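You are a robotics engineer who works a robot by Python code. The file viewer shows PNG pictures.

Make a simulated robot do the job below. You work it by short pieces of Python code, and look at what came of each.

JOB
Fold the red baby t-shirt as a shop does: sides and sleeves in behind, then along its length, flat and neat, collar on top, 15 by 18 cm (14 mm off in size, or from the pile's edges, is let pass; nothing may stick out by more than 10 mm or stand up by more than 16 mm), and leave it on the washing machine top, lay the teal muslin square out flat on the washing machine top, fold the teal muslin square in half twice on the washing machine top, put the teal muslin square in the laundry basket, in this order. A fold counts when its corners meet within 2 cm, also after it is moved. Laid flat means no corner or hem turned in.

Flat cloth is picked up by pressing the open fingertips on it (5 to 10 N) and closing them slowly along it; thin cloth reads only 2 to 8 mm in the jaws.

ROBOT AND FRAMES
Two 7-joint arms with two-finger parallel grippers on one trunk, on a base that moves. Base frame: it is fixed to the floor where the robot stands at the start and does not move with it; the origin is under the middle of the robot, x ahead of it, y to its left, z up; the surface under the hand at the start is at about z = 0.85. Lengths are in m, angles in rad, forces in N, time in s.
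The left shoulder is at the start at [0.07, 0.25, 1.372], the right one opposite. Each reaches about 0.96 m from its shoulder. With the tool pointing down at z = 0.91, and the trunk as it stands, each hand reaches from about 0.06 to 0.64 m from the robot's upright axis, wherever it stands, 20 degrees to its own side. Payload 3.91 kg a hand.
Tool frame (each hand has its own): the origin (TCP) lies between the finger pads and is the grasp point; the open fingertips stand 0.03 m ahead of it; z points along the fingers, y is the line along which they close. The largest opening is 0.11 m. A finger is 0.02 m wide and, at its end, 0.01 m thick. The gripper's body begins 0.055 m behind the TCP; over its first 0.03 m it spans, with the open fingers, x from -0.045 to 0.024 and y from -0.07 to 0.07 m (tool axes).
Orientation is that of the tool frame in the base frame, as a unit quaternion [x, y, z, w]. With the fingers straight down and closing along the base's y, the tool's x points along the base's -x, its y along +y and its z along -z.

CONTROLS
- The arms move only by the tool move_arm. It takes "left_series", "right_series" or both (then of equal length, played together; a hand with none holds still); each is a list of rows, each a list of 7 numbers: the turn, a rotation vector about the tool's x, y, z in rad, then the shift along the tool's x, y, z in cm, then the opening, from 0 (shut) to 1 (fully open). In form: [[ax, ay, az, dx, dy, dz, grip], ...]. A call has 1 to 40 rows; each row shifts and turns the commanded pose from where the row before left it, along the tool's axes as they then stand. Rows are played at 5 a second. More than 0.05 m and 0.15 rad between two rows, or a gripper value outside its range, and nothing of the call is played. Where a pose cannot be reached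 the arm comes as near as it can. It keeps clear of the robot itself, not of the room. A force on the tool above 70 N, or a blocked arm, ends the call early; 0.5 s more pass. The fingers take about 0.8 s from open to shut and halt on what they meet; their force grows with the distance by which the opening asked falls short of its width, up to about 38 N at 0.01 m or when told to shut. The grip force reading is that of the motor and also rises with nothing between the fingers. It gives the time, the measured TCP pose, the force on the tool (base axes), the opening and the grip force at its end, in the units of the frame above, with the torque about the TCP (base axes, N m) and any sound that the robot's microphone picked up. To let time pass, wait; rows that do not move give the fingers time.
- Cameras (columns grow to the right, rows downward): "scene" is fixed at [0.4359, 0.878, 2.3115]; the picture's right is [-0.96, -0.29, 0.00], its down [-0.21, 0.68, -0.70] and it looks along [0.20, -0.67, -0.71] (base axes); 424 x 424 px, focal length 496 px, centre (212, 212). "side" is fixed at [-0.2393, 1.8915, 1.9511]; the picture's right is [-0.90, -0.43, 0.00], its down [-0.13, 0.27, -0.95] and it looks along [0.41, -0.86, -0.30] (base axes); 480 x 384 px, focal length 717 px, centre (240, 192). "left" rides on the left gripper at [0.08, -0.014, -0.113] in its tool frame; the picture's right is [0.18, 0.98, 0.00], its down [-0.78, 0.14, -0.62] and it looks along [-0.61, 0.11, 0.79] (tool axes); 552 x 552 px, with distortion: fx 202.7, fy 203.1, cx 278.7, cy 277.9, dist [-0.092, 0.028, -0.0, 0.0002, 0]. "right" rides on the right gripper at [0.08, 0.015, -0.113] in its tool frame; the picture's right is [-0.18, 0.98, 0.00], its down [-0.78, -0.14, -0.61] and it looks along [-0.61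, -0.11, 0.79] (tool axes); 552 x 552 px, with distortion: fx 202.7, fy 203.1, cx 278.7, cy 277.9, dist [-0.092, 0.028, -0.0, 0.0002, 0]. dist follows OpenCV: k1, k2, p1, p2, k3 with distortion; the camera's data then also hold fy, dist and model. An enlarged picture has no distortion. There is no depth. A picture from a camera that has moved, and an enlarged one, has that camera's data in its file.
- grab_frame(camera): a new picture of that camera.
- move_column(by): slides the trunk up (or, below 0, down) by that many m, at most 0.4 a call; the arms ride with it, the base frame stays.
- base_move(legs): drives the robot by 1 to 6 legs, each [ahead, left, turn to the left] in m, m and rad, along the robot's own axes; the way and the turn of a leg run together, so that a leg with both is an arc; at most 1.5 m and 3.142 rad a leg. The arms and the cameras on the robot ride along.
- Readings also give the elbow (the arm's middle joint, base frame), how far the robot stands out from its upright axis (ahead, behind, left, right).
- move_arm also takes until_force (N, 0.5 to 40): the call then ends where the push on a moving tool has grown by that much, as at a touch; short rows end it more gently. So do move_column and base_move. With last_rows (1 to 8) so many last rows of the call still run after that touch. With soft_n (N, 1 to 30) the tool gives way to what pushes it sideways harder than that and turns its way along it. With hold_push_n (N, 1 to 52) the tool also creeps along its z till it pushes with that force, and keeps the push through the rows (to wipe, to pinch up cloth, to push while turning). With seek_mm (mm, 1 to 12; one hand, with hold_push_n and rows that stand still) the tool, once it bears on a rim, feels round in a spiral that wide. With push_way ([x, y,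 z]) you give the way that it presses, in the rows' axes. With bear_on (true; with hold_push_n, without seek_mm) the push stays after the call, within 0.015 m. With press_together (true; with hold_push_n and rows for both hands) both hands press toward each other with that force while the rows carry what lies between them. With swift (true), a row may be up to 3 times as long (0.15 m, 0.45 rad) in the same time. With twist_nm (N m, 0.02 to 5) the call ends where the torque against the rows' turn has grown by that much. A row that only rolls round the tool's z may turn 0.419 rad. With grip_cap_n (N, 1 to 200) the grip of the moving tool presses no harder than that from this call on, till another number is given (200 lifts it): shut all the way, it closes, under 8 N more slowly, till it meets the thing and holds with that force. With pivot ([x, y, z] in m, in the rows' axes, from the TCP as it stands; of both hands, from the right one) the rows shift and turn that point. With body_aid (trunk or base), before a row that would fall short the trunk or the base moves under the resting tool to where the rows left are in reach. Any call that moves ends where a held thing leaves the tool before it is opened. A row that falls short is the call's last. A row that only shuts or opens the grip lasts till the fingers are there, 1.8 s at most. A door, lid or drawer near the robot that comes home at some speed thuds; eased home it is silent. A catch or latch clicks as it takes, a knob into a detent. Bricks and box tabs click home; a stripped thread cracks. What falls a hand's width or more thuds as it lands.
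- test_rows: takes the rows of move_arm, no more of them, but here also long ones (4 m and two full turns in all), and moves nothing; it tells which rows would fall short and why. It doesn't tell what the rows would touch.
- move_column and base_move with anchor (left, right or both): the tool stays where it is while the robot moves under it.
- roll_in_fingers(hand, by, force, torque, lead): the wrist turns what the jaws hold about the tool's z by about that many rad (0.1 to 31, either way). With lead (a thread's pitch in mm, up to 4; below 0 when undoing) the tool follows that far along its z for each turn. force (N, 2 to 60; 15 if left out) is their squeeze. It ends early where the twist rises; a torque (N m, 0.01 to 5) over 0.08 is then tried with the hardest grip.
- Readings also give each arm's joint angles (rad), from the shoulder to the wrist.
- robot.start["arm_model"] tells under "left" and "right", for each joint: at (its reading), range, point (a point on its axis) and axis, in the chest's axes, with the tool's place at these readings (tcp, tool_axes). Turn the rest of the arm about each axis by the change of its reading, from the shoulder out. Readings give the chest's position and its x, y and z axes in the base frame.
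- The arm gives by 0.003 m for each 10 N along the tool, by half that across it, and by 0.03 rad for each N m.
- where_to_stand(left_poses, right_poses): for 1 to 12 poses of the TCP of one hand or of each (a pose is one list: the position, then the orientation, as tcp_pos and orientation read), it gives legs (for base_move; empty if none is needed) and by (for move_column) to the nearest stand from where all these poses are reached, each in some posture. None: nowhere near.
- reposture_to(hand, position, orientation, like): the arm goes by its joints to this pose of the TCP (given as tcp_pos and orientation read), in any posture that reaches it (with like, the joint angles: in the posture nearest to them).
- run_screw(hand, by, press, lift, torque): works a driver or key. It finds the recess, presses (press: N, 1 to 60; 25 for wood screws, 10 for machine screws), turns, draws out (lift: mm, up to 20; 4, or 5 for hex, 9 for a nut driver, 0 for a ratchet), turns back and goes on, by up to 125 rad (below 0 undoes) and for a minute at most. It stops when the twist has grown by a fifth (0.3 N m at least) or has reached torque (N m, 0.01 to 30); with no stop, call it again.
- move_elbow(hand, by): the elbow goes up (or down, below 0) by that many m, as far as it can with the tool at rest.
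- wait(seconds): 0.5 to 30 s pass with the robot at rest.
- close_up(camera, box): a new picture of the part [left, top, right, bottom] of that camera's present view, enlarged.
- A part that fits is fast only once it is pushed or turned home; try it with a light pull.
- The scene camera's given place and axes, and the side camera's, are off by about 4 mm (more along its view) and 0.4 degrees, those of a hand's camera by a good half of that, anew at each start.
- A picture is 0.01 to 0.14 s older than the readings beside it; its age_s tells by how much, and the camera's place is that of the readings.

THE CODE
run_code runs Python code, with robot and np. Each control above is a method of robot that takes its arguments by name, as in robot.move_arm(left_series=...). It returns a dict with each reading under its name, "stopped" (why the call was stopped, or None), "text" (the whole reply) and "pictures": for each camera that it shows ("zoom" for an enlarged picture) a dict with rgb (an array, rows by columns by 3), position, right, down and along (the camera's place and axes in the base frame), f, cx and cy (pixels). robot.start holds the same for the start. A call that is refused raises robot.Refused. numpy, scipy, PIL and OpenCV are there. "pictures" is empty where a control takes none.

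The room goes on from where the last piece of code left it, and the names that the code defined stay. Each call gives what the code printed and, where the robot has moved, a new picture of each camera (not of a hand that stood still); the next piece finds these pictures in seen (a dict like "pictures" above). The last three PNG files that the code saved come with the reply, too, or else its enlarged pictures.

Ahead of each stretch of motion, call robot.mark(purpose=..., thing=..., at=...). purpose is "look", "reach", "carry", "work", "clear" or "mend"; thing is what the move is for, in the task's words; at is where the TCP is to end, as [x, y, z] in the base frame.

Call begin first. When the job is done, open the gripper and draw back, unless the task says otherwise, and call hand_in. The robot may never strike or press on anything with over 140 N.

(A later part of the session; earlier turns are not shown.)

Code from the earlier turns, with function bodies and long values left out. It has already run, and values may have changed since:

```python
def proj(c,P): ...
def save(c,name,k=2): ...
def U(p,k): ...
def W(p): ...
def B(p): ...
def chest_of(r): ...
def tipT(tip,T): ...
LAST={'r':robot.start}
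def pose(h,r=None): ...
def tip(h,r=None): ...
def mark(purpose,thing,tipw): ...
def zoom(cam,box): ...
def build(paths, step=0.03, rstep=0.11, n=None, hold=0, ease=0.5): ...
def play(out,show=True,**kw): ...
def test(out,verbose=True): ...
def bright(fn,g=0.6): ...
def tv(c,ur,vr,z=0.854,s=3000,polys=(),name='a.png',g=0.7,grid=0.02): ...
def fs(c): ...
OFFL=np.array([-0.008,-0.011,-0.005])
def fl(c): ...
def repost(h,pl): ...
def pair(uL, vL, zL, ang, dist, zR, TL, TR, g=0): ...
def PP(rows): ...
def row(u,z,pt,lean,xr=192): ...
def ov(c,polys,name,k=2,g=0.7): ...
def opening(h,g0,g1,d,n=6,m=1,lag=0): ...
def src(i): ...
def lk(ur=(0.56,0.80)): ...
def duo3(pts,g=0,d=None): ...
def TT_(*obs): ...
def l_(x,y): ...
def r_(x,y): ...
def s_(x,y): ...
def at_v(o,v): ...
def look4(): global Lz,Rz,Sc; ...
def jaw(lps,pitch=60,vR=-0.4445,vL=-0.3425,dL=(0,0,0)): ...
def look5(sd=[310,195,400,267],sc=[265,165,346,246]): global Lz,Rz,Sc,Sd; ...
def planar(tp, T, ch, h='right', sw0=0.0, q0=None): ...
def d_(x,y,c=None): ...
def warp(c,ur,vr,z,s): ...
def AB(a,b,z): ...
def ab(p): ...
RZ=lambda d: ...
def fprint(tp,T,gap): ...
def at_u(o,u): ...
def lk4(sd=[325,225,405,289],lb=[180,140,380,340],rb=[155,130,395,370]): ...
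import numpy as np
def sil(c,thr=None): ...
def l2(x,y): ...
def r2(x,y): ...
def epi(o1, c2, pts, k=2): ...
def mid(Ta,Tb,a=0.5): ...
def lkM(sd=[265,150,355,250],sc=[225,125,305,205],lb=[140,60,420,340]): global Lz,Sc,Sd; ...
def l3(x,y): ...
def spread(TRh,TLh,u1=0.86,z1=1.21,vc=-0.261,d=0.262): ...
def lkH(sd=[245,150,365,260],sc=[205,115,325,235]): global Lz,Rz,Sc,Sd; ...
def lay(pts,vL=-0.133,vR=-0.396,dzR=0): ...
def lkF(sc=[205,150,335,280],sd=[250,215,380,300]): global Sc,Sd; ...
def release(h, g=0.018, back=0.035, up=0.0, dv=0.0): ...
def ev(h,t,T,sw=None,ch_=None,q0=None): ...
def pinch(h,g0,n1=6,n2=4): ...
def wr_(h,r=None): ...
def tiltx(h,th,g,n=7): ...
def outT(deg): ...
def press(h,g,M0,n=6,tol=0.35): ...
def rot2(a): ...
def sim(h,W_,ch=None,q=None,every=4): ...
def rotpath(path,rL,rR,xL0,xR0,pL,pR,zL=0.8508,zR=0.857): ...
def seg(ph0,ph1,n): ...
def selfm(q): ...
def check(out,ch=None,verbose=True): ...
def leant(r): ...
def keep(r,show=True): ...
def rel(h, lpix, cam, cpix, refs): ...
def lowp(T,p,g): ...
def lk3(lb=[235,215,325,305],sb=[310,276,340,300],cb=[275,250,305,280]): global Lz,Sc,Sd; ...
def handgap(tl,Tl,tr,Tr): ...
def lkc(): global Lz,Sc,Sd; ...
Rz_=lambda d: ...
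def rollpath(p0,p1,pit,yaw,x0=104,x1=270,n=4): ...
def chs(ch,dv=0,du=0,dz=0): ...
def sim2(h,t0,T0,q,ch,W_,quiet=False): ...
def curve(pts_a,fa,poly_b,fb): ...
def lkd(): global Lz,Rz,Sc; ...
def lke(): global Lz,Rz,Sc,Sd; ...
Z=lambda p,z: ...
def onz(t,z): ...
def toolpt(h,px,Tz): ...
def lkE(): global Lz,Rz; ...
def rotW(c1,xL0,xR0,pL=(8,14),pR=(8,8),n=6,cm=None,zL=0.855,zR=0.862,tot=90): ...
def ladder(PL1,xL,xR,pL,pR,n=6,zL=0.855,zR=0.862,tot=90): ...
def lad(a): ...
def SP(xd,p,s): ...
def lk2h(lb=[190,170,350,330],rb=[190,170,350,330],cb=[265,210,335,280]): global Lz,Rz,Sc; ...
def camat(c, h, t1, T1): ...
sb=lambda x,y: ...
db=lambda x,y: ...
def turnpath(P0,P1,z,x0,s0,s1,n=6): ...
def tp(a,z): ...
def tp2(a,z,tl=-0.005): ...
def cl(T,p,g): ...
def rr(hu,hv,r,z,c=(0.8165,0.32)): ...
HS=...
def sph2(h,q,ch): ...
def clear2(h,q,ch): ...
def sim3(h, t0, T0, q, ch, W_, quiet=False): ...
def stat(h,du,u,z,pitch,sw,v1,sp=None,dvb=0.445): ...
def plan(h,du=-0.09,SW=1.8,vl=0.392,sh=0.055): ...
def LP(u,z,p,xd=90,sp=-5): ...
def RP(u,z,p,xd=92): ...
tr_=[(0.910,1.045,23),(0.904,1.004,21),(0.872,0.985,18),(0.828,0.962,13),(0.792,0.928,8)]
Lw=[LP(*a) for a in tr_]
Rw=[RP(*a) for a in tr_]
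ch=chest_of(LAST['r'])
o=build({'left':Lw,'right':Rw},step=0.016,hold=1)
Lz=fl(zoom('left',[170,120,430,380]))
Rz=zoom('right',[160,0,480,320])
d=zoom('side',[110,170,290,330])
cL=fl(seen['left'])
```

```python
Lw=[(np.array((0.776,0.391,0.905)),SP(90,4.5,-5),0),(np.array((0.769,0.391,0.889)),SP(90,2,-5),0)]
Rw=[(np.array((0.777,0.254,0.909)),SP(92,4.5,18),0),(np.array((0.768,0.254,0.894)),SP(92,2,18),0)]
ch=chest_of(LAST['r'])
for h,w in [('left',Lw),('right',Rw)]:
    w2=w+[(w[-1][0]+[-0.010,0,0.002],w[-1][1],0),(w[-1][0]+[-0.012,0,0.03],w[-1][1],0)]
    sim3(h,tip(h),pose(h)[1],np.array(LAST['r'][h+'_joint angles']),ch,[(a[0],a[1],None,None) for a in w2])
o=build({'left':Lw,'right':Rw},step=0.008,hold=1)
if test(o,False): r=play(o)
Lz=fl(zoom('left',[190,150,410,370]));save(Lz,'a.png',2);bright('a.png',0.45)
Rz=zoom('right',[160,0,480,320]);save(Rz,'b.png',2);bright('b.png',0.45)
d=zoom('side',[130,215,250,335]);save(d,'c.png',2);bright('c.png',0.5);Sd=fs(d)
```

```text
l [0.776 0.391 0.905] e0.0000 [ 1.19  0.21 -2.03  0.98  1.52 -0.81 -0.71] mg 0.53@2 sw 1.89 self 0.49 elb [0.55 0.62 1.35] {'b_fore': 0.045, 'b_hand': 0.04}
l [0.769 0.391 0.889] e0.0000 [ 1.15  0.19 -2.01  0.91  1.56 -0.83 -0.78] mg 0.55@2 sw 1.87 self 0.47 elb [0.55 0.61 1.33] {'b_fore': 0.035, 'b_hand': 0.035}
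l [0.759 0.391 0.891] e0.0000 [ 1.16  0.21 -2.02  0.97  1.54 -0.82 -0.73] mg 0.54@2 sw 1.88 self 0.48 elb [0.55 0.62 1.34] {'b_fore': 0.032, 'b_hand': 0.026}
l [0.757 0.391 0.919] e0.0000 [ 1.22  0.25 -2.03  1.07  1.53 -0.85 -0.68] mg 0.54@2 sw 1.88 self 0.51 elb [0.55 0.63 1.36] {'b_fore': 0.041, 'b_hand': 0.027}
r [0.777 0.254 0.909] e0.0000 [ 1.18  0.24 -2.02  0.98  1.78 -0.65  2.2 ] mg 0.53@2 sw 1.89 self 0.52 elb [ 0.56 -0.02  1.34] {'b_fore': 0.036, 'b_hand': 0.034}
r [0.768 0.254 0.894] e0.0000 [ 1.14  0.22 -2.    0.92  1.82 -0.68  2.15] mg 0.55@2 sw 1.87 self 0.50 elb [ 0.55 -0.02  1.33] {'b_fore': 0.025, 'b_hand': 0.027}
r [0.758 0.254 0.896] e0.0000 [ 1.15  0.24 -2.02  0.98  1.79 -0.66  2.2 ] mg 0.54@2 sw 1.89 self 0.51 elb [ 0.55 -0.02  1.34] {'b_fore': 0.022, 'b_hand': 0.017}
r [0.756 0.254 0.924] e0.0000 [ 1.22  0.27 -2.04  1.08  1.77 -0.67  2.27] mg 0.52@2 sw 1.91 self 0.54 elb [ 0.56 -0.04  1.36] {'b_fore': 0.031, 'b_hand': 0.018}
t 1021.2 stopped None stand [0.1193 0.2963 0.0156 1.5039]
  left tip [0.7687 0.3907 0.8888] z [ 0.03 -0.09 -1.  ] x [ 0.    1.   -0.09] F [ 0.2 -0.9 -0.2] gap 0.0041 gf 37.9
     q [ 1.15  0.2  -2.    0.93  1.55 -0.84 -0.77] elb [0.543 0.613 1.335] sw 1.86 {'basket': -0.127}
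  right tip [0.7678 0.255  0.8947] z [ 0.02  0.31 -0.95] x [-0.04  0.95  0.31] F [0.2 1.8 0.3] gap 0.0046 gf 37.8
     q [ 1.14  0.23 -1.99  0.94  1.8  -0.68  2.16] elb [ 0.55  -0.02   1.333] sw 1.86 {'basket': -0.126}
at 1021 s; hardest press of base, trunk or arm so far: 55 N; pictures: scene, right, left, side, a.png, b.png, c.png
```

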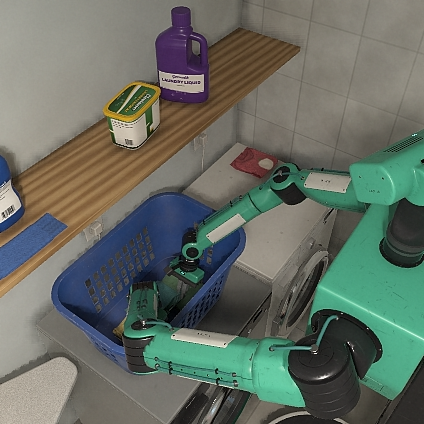

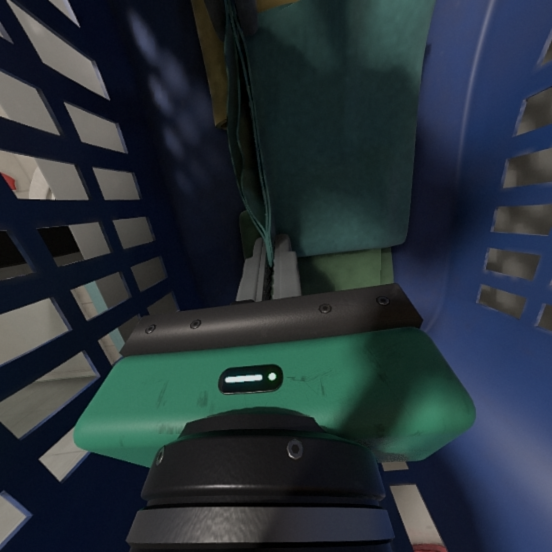

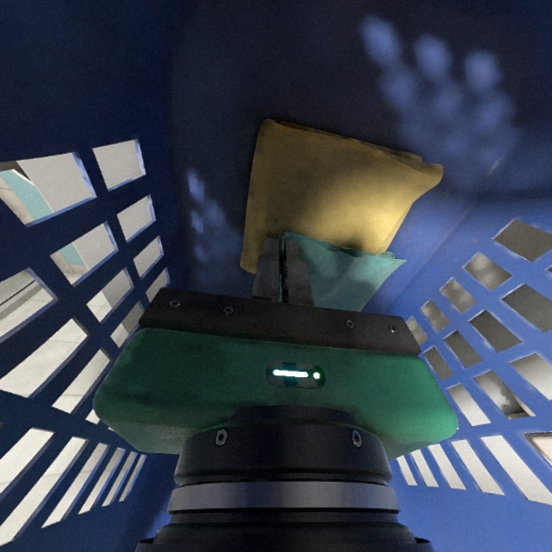

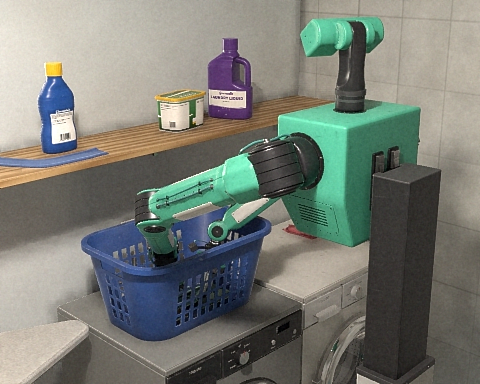

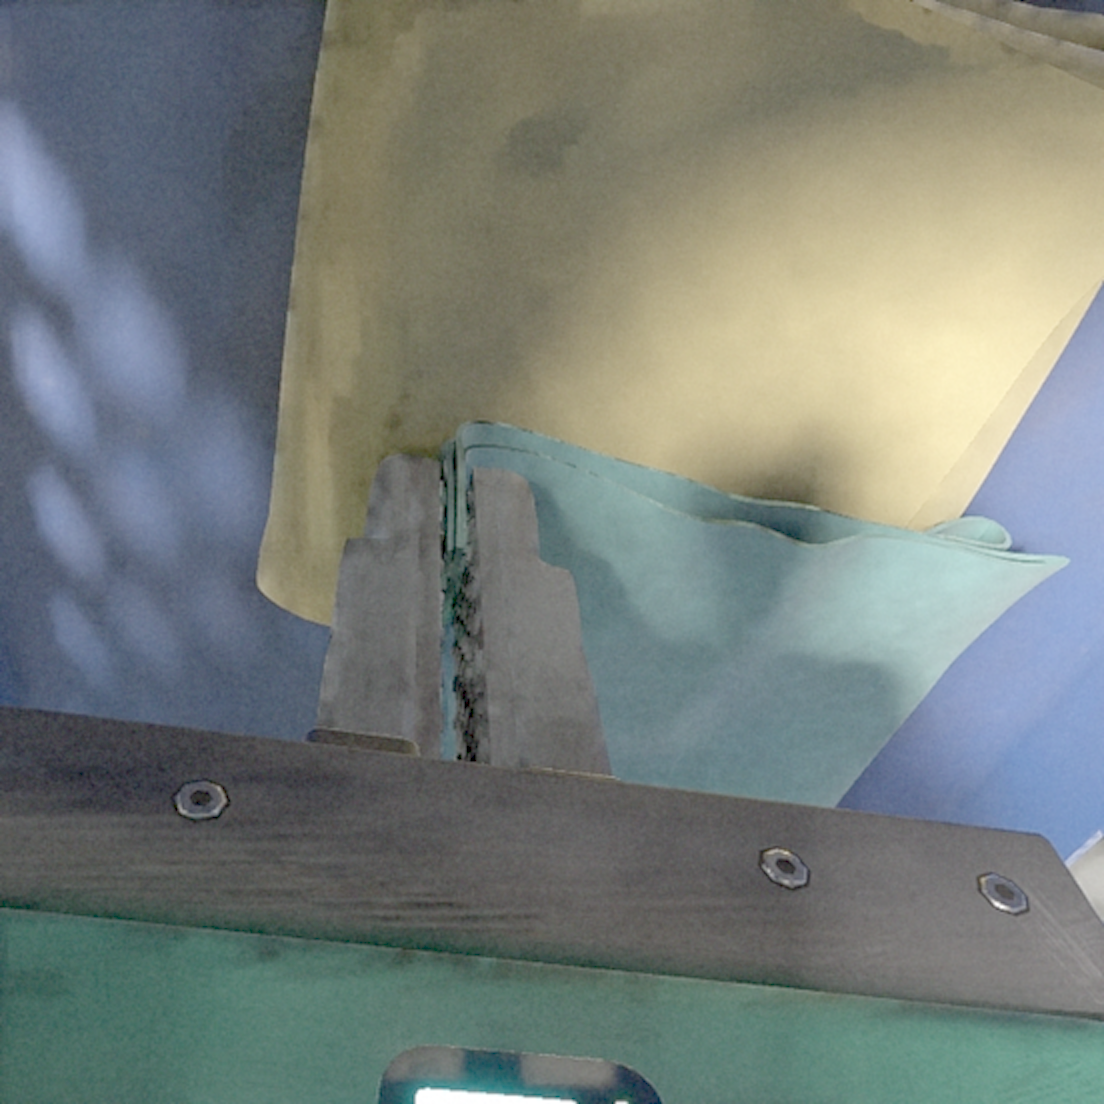

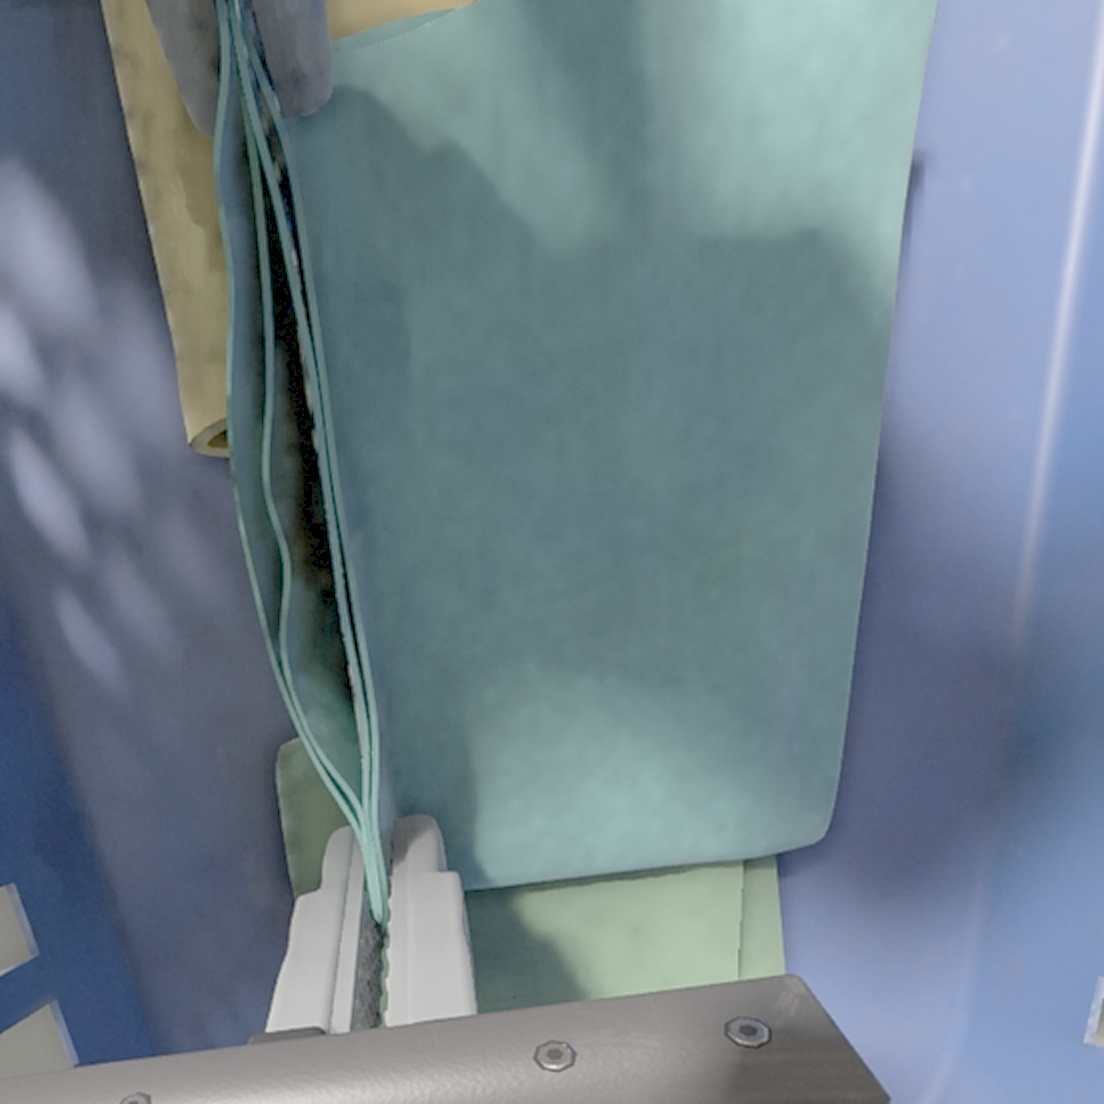

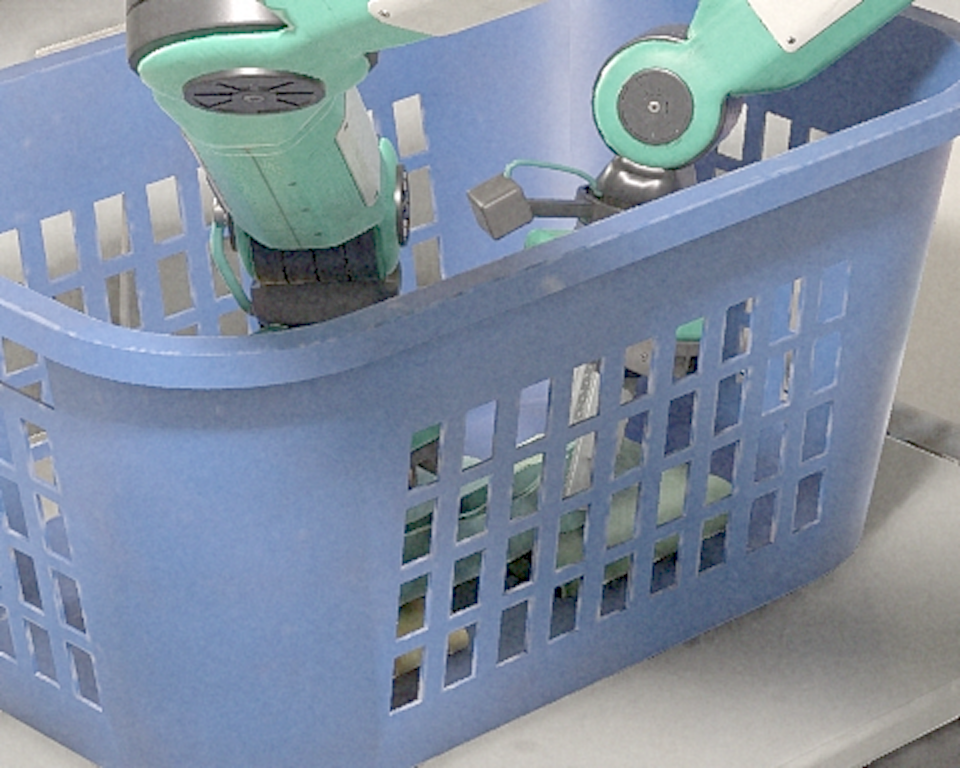

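```python
mark('clear','teal muslin square in the laundry basket',(0.765,0.325,0.95))
P={}
for h,w,sp,xd in [('left',Lw,-5,90),('right',Rw,18,92)]:
    t,T,_=w[-1]
    P[h]=[(t+[-0.005,0,0.0005],T,0.016),(t+[-0.010,0,0.003],T,0.032),(t+[-0.011,0,0.020],T,0.034),(t+[-0.004,0,0.050],SP(xd,4,sp),0.034)]
o=build(P,step=0.008,hold=1)
if test(o,False): r=play(o)
Lz=fl(zoom('left',[200,150,400,350]));save(Lz,'a.png',2);bright('a.png',0.45)
Rz=zoom('right',[170,10,450,290]);save(Rz,'b.png',2);bright('b.png',0.45)
```

```text
t 1023.6 stopped None stand [0.1193 0.2963 0.0156 1.503 ]
  left tip [0.7652 0.3914 0.9395] z [ 0.07 -0.08 -0.99] x [ 0.    1.   -0.08] F [ 0.5 -0.  -0.5] gap 0.0325 gf 0.2
     q [ 1.26  0.28 -2.04  1.15  1.48 -0.84 -0.61] elb [0.554 0.643 1.377] sw 1.90 {'basket': -0.116}
  right tip [0.7642 0.2532 0.9439] z [ 0.06  0.31 -0.95] x [-0.05  0.95  0.31] F [-0.3  0.8  0.3] gap 0.0345 gf 0.1
     q [ 1.27  0.29 -2.08  1.15  1.74 -0.64  2.34] elb [ 0.564 -0.046  1.381] sw 1.94 {'basket': -0.121}
at 1024 s; hardest press of base, trunk or arm so far: 55 N; pictures: scene, right, left, side, a.png, b.png
```

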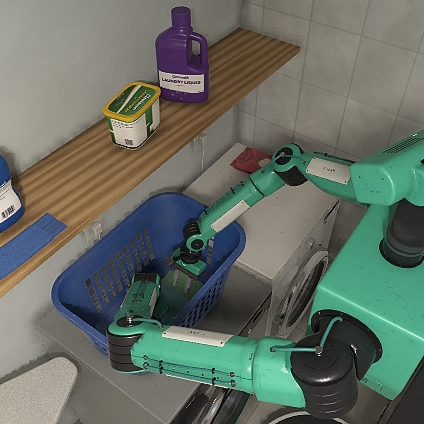

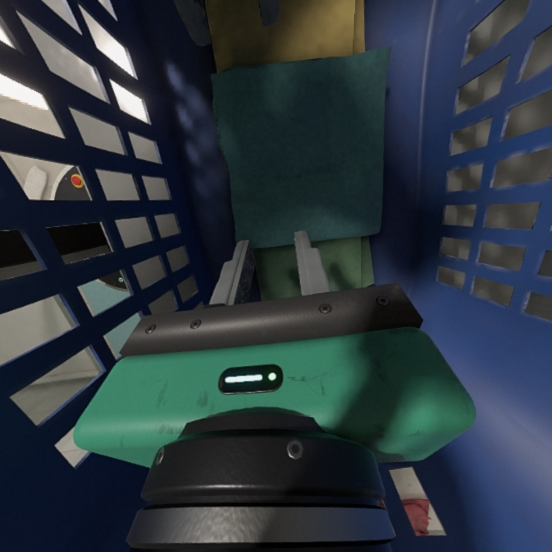

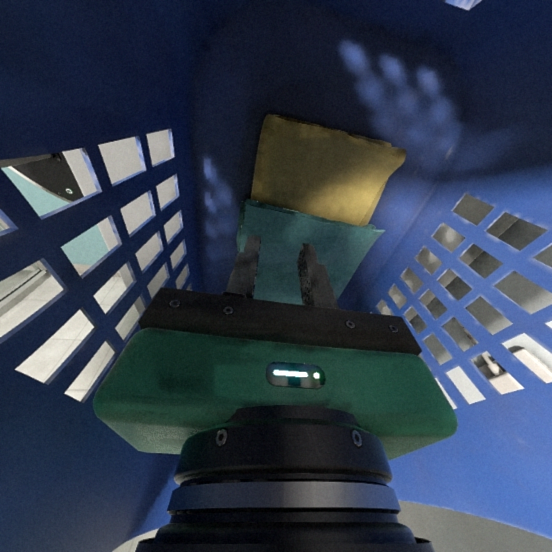

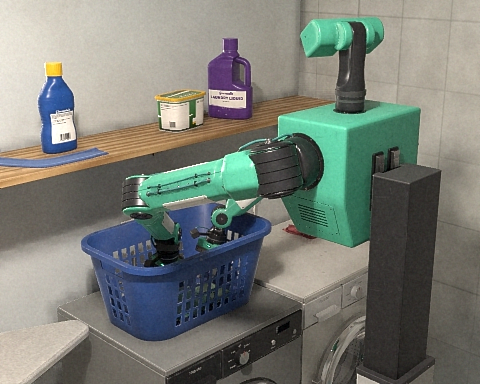

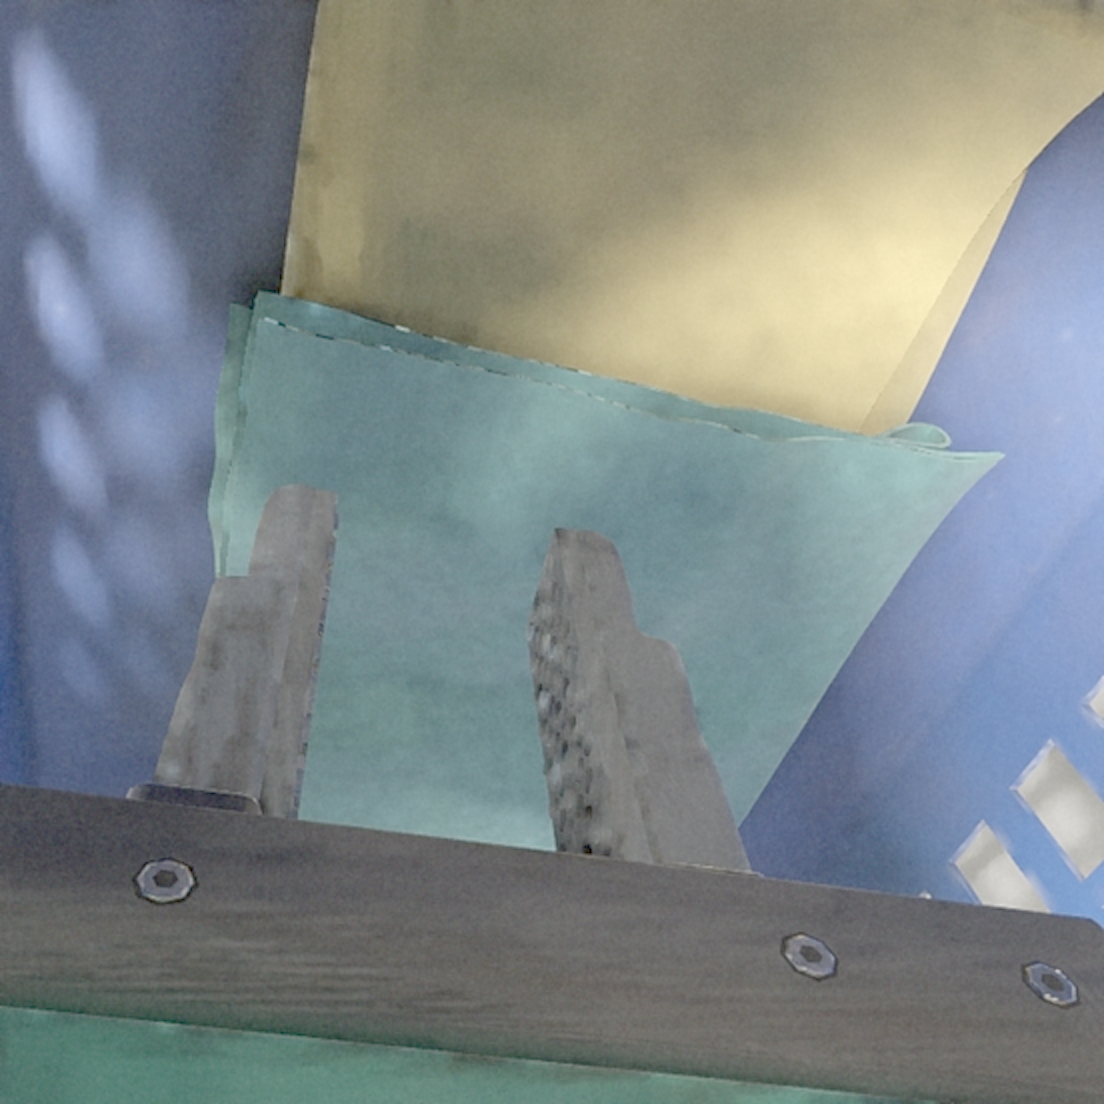

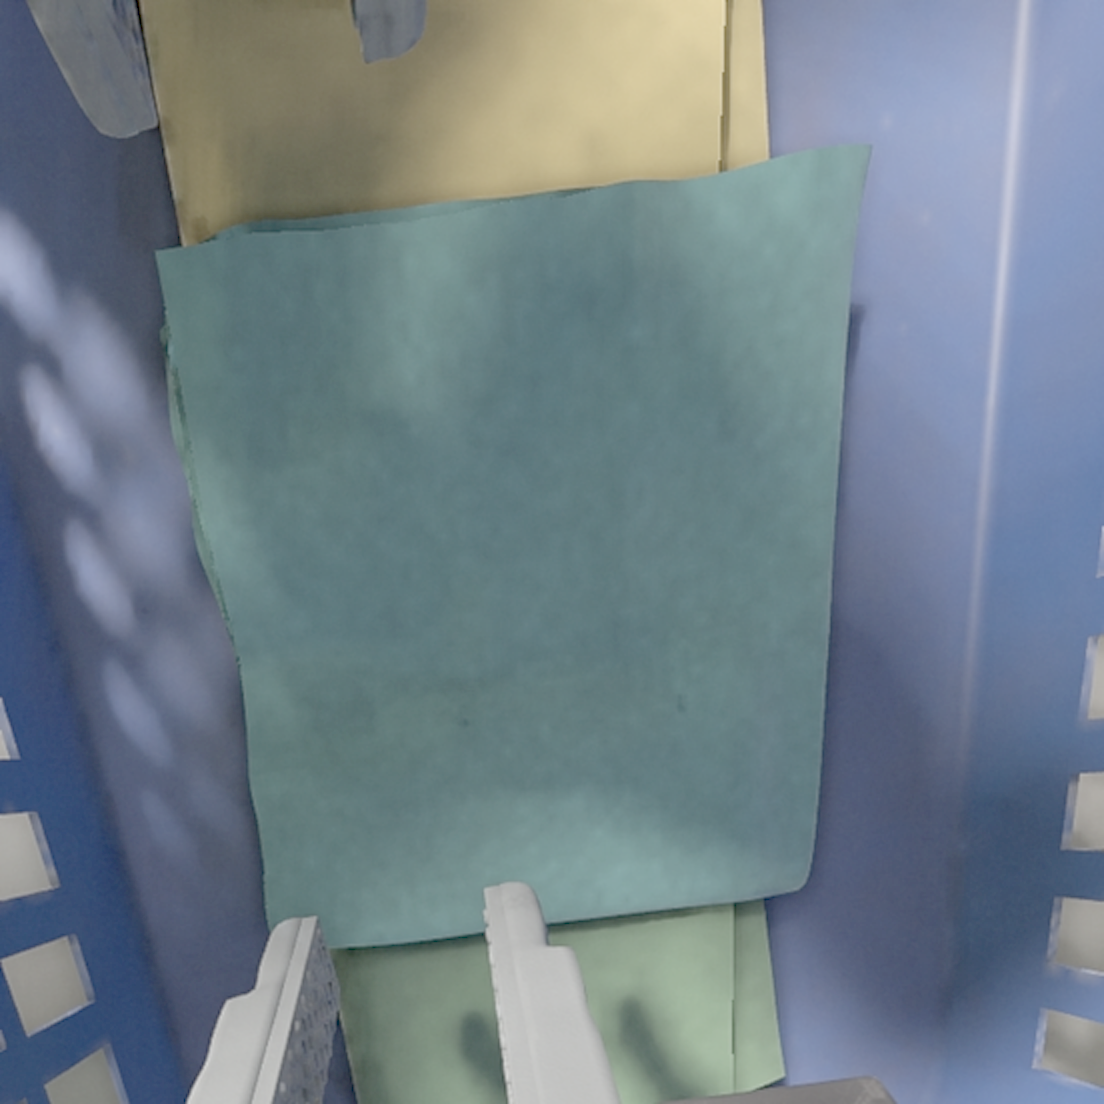

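```python
La=fl(zoom('left',[225,185,275,235]));save(La,'a.png',2);bright('a.png',0.4)
Ra=zoom('right',[195,55,255,115]);save(Ra,'b.png',2);bright('b.png',0.4)
d=zoom('side',[172,282,222,322]);save(d,'c.png',2);bright('c.png',0.45)
for nm,p,z in [('L1',(231,303),0.874),('L3',(258,291),0.880),('L4',(263,319),0.886),('farL bottom',(950,438),0.872),('farL top',(1004,455),0.880)]: print(nm,onz(l2(*p),z).round(4))
print([onz(r2(*p),0.88).round(3) for p in [(156,250),(872,145),(805,888),(272,945)]])
```

```text
L1 [0.7372 0.4073 0.874 ]
L3 [0.7424 0.4129 0.88  ]
L4 [0.7439 0.4103 0.886 ]
farL bottom [0.8963 0.4008 0.872 ]
farL top [0.9049 0.4024 0.88  ]
[array([0.724, 0.41 , 0.88 ]), array([0.888, 0.407, 0.88 ]), array([0.879, 0.243, 0.88 ]), array([0.718, 0.248, 0.88 ])]
at 1024 s; hardest press of base, trunk or arm so far: 55 N; pictures: a.png, b.png, c.png
```

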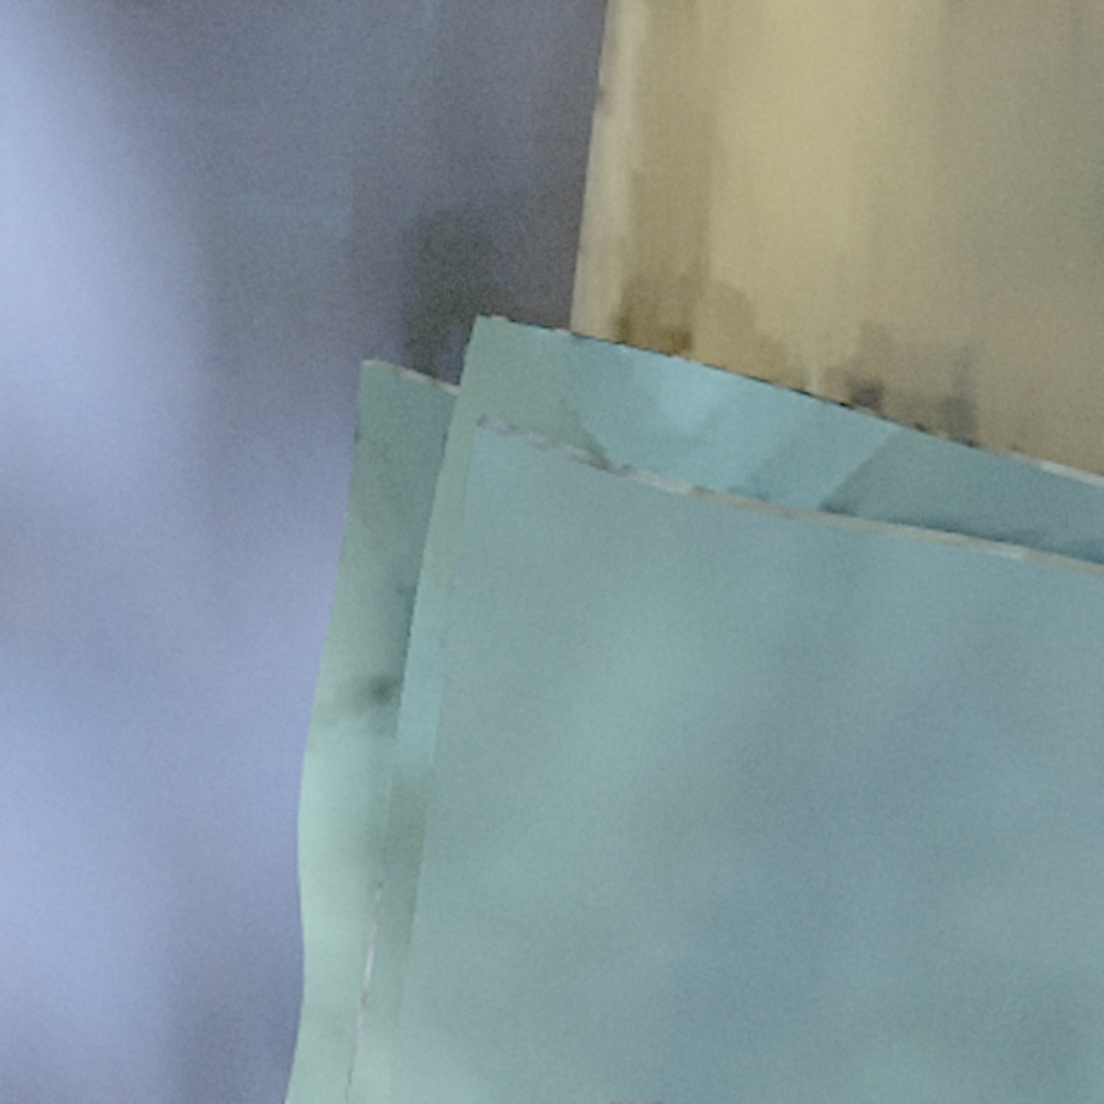

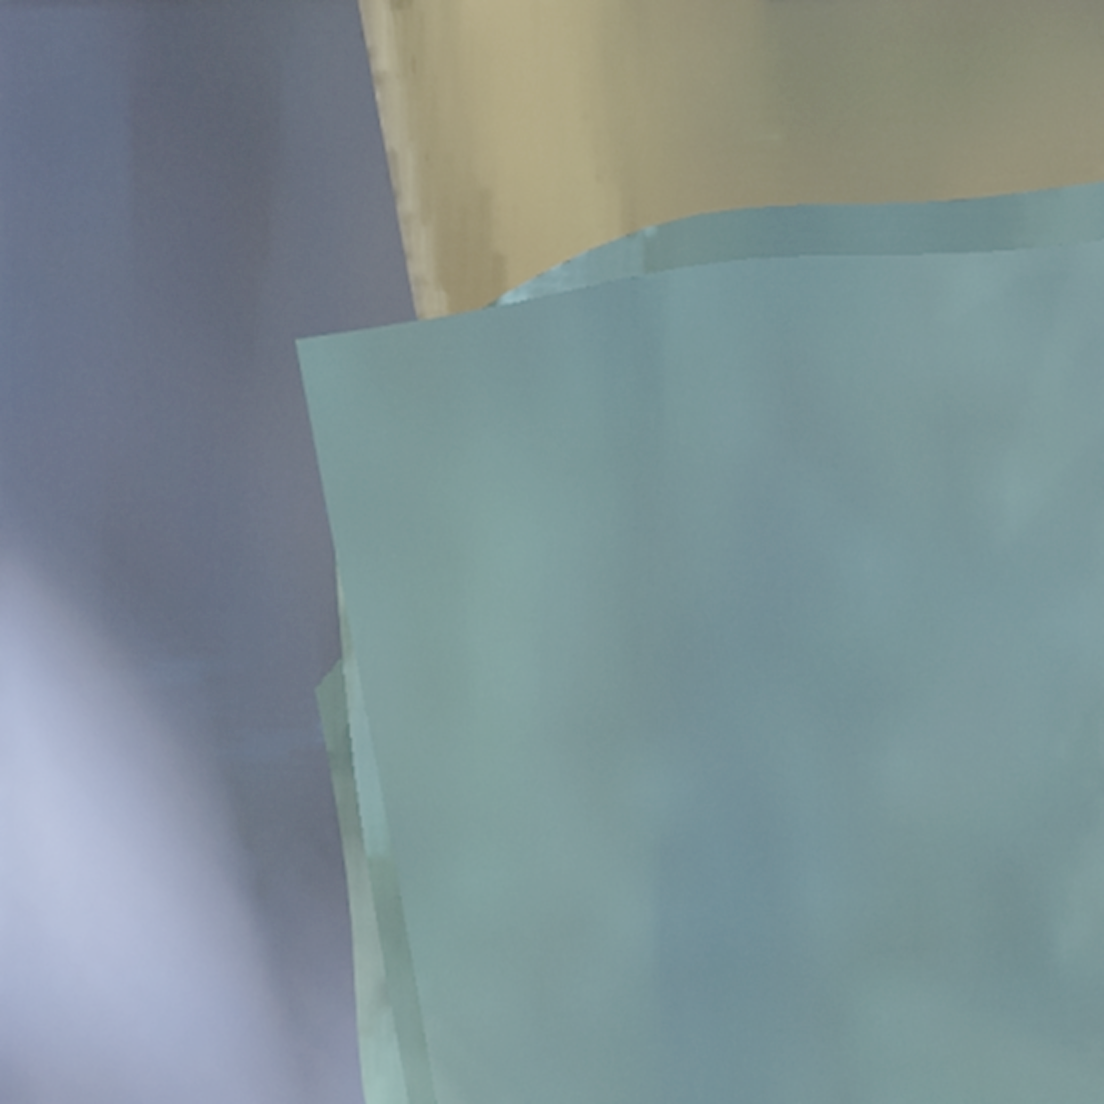

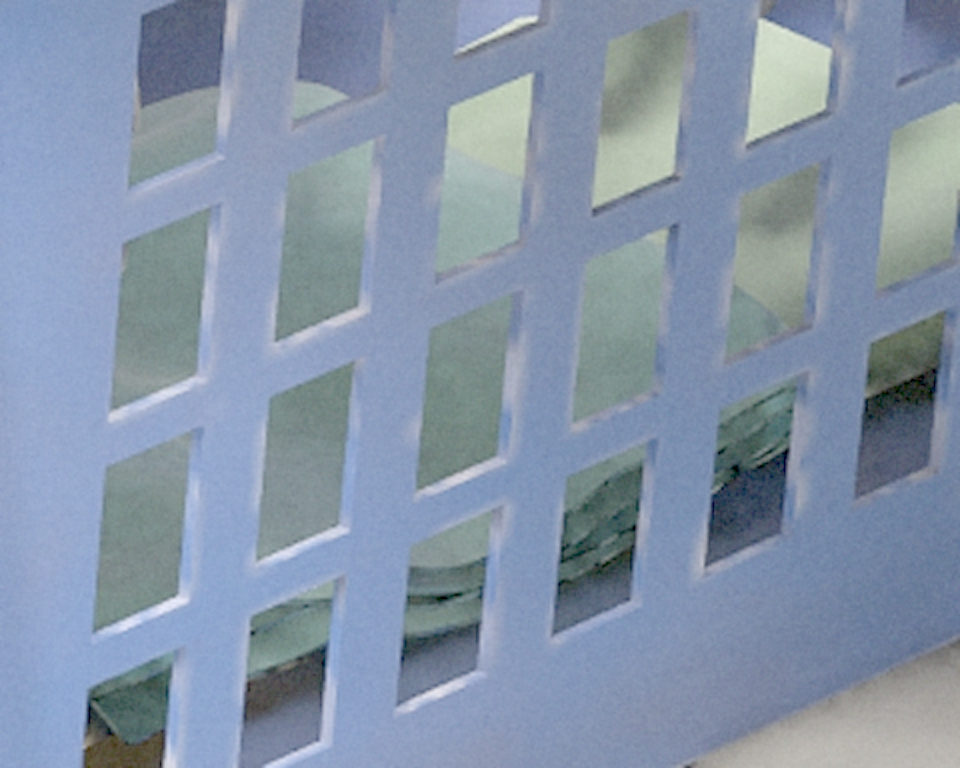

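```python
la=lambda x,y:(La,*U((x,y),2));ra=lambda x,y:(Ra,*U((x,y),2))
A,e1=TT_(la(362,362),ra(316,690));Bq,e2=TT_(la(477,420),ra(296,340));print(A,e1,Bq,e2,(Bq-A)*1000,np.linalg.norm(Bq-A)*1000)
for z in (0.872,0.876,0.88,0.884): 
    p=onz(la(478,316),z);print('L3',p.round(4),np.array(proj(Ra,B(p-np.array([0.014,0,0])))).ravel()*2)
print(W(La['position']),W(Ra['position']))
```

```text
[0.728  0.4027 0.8673] [8.9 8.9] [0.7342 0.4083 0.8849] [9. 9.] [ 6.2  5.6 17.6] 19.482299658921217
L3 [0.7424 0.4096 0.872 ] [418.1654 437.5719]
L3 [0.7425 0.4113 0.876 ] [391.4949 349.7864]
L3 [0.7426 0.4129 0.88  ] [363.4766 257.5647]
L3 [0.7428 0.4145 0.884 ] [334.0058 160.5618]
[0.7493 0.4948 1.0796] [0.767  0.2853 1.1054]
at 1024 s; hardest press of base, trunk or arm so far: 55 N; pictures: none, as the robot has not moved
```

```python
Lq=fl(zoom('left',[190,150,410,370]))
Lp=camat(Lq,'left',np.array([0.7687,0.3907,0.8888]),SP(90,2,-5))
for nm,a,b in [('far bottom',(1011,545),(950,438)),('far top',(1068,559),(1004,455)),('Y lower layer x packet',(958,515),(910,422))]:
    print(nm,TT_((Lp,*U(a,2)),l2(*b)))
print('far top, both hands',TT_(l2(1004,455),r2(872,145)))
Lb=fl(zoom('left',[345,205,395,255]));save(Lb,'a.png',2);bright('a.png',0.45)
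cL=fl(robot.grab_frame(camera='left')['pictures']['left']);cR=robot.grab_frame(camera='right')['pictures']['right']
tv(cL,(0.68,0.97),(0.20,0.52),z=0.876,s=3300,name='b.png',g=0.45);tv(cR,(0.68,0.97),(0.14,0.46),z=0.876,s=3300,name='c.png',g=0.45);
```

```text
far bottom (array([0.8819, 0.4092, 0.8915]), array([0.8, 0.8]))
far top (array([0.8989, 0.4051, 0.8869]), array([0.8, 0.8]))
Y lower layer x packet (array([0.8838, 0.4029, 0.8729]), array([1., 1.]))
far top, both hands (array([0.8913, 0.4063, 0.8875]), array([6.2, 6.2]))
at 1024 s; hardest press of base, trunk or arm so far: 55 N; pictures: a.png, b.png, c.png
```

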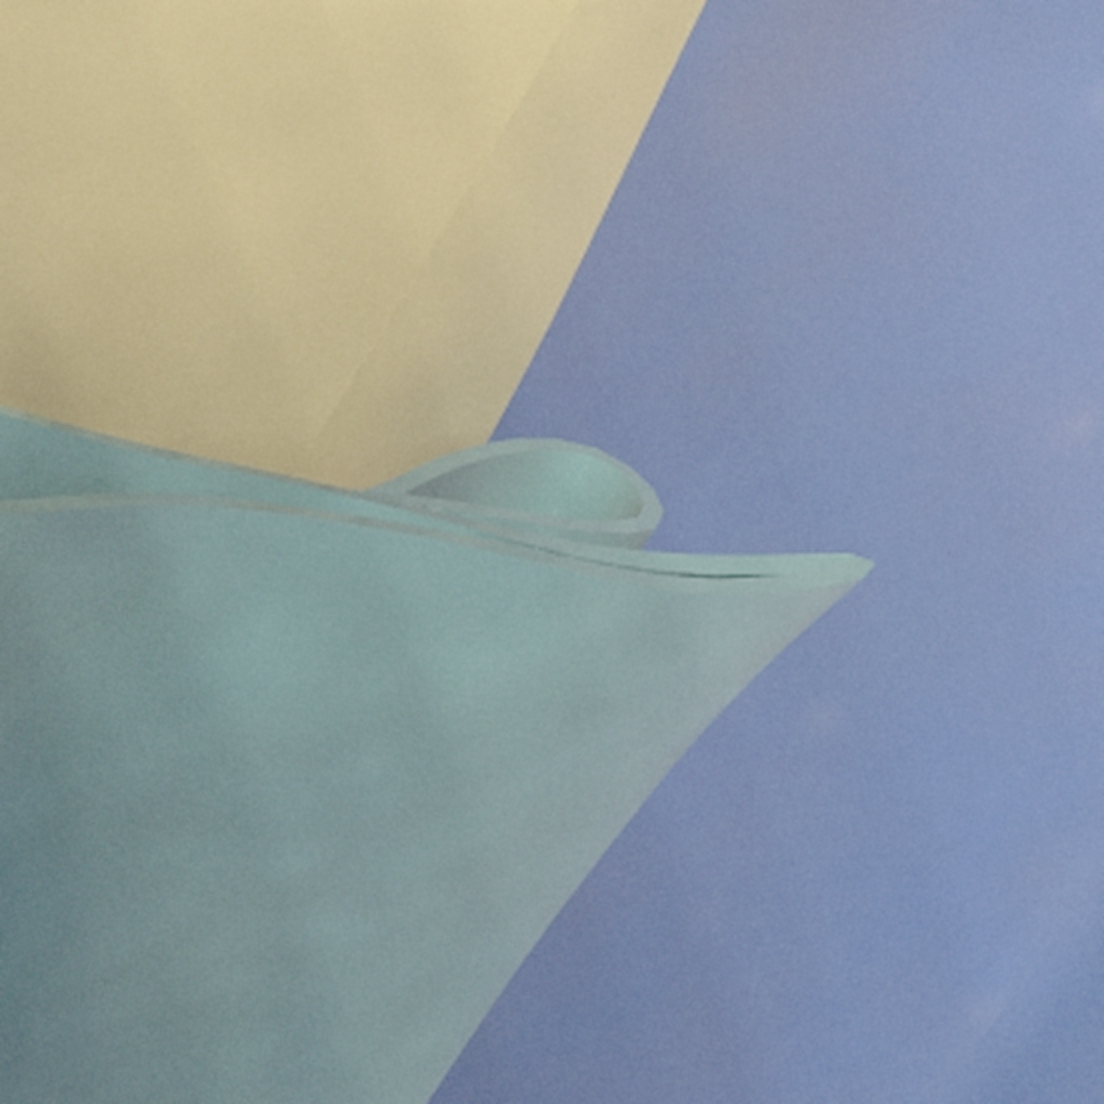

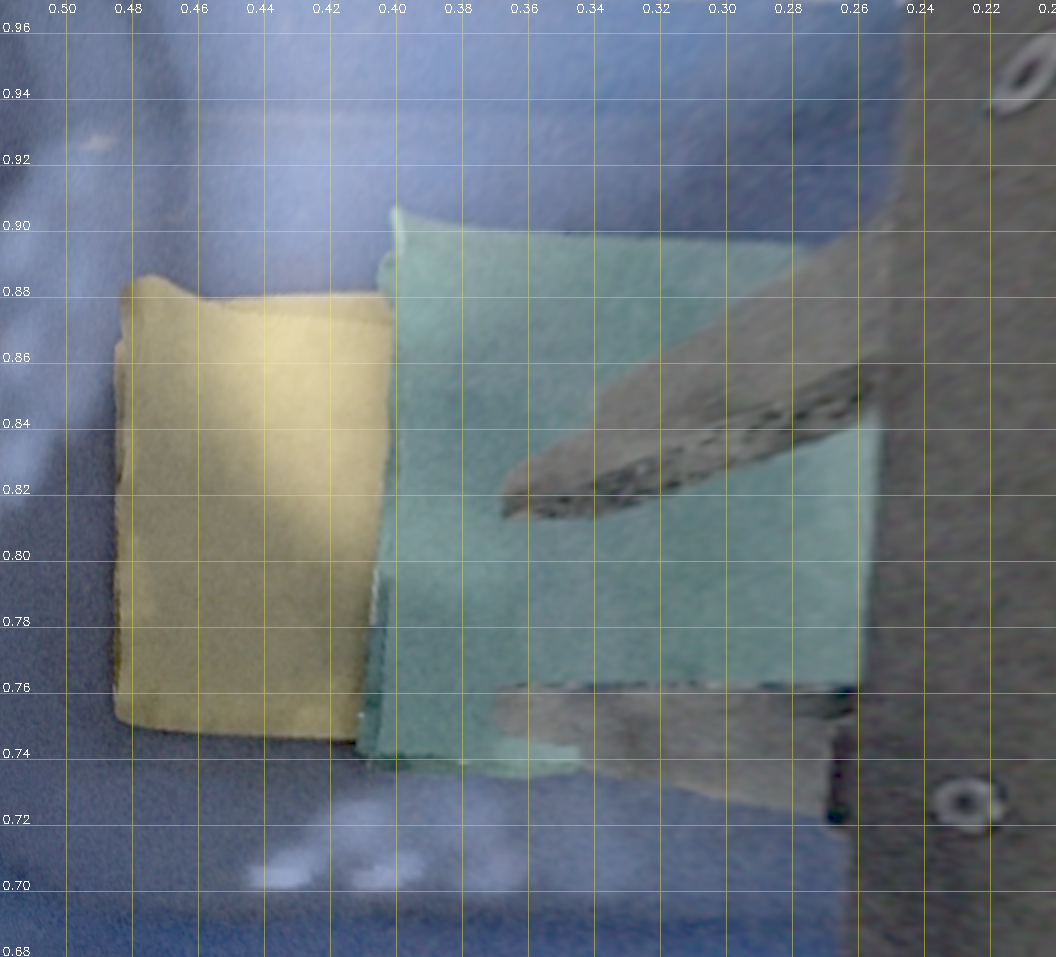

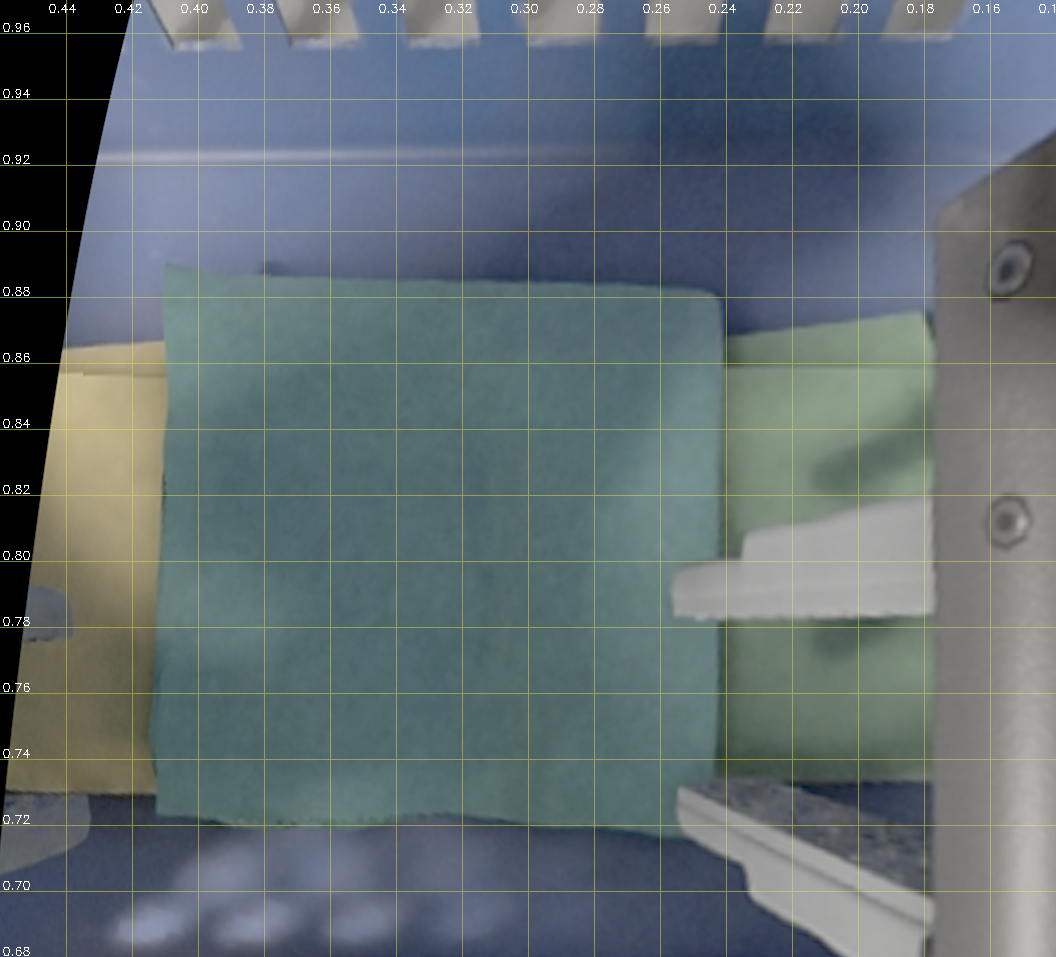

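```python
def hg2(tl,Tl,tr,Tr):
    A=np.array([(*(tipT(tl,Tl)-OFFL+Tl@np.array(l)),r_) for l,r_ in HS]);Bb=np.array([(*(tipT(tr,Tr)+Tr@np.array(l)),r_) for l,r_ in HS])
    return float((np.linalg.norm(A[:,None,:3]-Bb[None,:,:3],axis=2)-A[:,None,3]-Bb[None,:,3]).min())
ch=chest_of(LAST['r']);qr=np.array(LAST['r']['right_joint angles']);ql=np.array(LAST['r']['left_joint angles'])
print('now',hg2(tip('left'),pose('left')[1],tip('right'),pose('right')[1]))
for sp in (18,10):
  for u in (0.78,0.79):
    T=SP(92,0,sp);print(sp,u,hg2(tip('left'),pose('left')[1],np.array((u,0.270,0.875)),T),hg2(tip('left')+[0.01,0.015,0],pose('left')[1],np.array((u,0.270,0.875)),T))
    sim3('right',tip('right'),pose('right')[1],qr,ch,[((u,0.270,0.872),T,None,None),((u+0.015,0.270,0.872),T,None,None)])
sim3('left',tip('left'),pose('left')[1],ql,ch,[(tip('left')+[0.01,0.015,0],pose('left')[1],None,None)]);
```

```text
now 0.014666201222389708
18 0.78 0.023333033351533694 0.03285408695229035
r [0.78  0.27  0.872] e0.0000 [ 1.07  0.11 -1.94  0.69  1.91 -0.76  1.99] mg 0.51@1 sw 1.81 self 0.39 elb [0.54 0.03 1.3 ] {'b_fore': 0.015, 'b_hand': 0.03}
r [0.795 0.27  0.872] e0.0000 [ 1.05  0.06 -1.91  0.57  1.94 -0.8   1.91] mg 0.47@1 sw 1.78 self 0.34 elb [0.54 0.05 1.3 ] {'b_fore': 0.017, 'b_hand': 0.046}
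18 0.79 0.025891289012625288 0.03409994975782929
r [0.79  0.27  0.872] e0.0000 [ 1.06  0.08 -1.92  0.61  1.93 -0.79  1.94] mg 0.48@1 sw 1.79 self 0.36 elb [0.54 0.04 1.3 ] {'b_fore': 0.017, 'b_hand': 0.033}
r [0.805 0.27  0.872] e0.0000 [ 1.04  0.02 -1.88  0.47  1.96 -0.83  1.84] mg 0.42@1 sw 1.76 self 0.30 elb [0.54 0.06 1.29] {'b_fore': 0.019, 'b_hand': 0.055}
10 0.78 0.009769925378801211 0.021585849142485278
r [0.78  0.27  0.872] e0.0000 [ 1.11  0.05 -2.05  0.67  1.83 -0.8   2.14] mg 0.45@1 sw 1.90 self 0.33 elb [0.55 0.05 1.32] {'b_fore': 0.023, 'b_hand': 0.03}
r [0.795 0.27  0.872] e0.0000 [ 1.09  0.   -2.01  0.55  1.86 -0.84  2.06] mg 0.41@1 sw 1.87 self 0.28 elb [0.55 0.07 1.31] {'b_fore': 0.025, 'b_hand': 0.046}
10 0.79 0.01004435736992941 0.02290352536695424
r [0.79  0.27  0.872] e0.0000 [ 1.09  0.02 -2.02  0.6   1.85 -0.83  2.09] mg 0.42@1 sw 1.88 self 0.30 elb [0.55 0.06 1.31] {'b_fore': 0.025, 'b_hand': 0.033}
r [0.805 0.27  0.872] e0.0000 [ 1.07 -0.04 -1.99  0.45  1.88 -0.87  1.98] mg 0.36@1 sw 1.84 self 0.24 elb [0.54 0.09 1.3 ] {'b_fore': 0.026, 'b_hand': 0.056}
l [0.775 0.406 0.939] e0.0000 [ 1.25  0.28 -2.02  1.1   1.51 -0.85 -0.68] mg 0.54@2 sw 1.90 self 0.55 elb [0.55 0.65 1.37] {'b_fore': 0.066, 'b_hand': 0.041}
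at 1024 s; hardest press of base, trunk or arm so far: 55 N; pictures: none, as the robot has not moved
```

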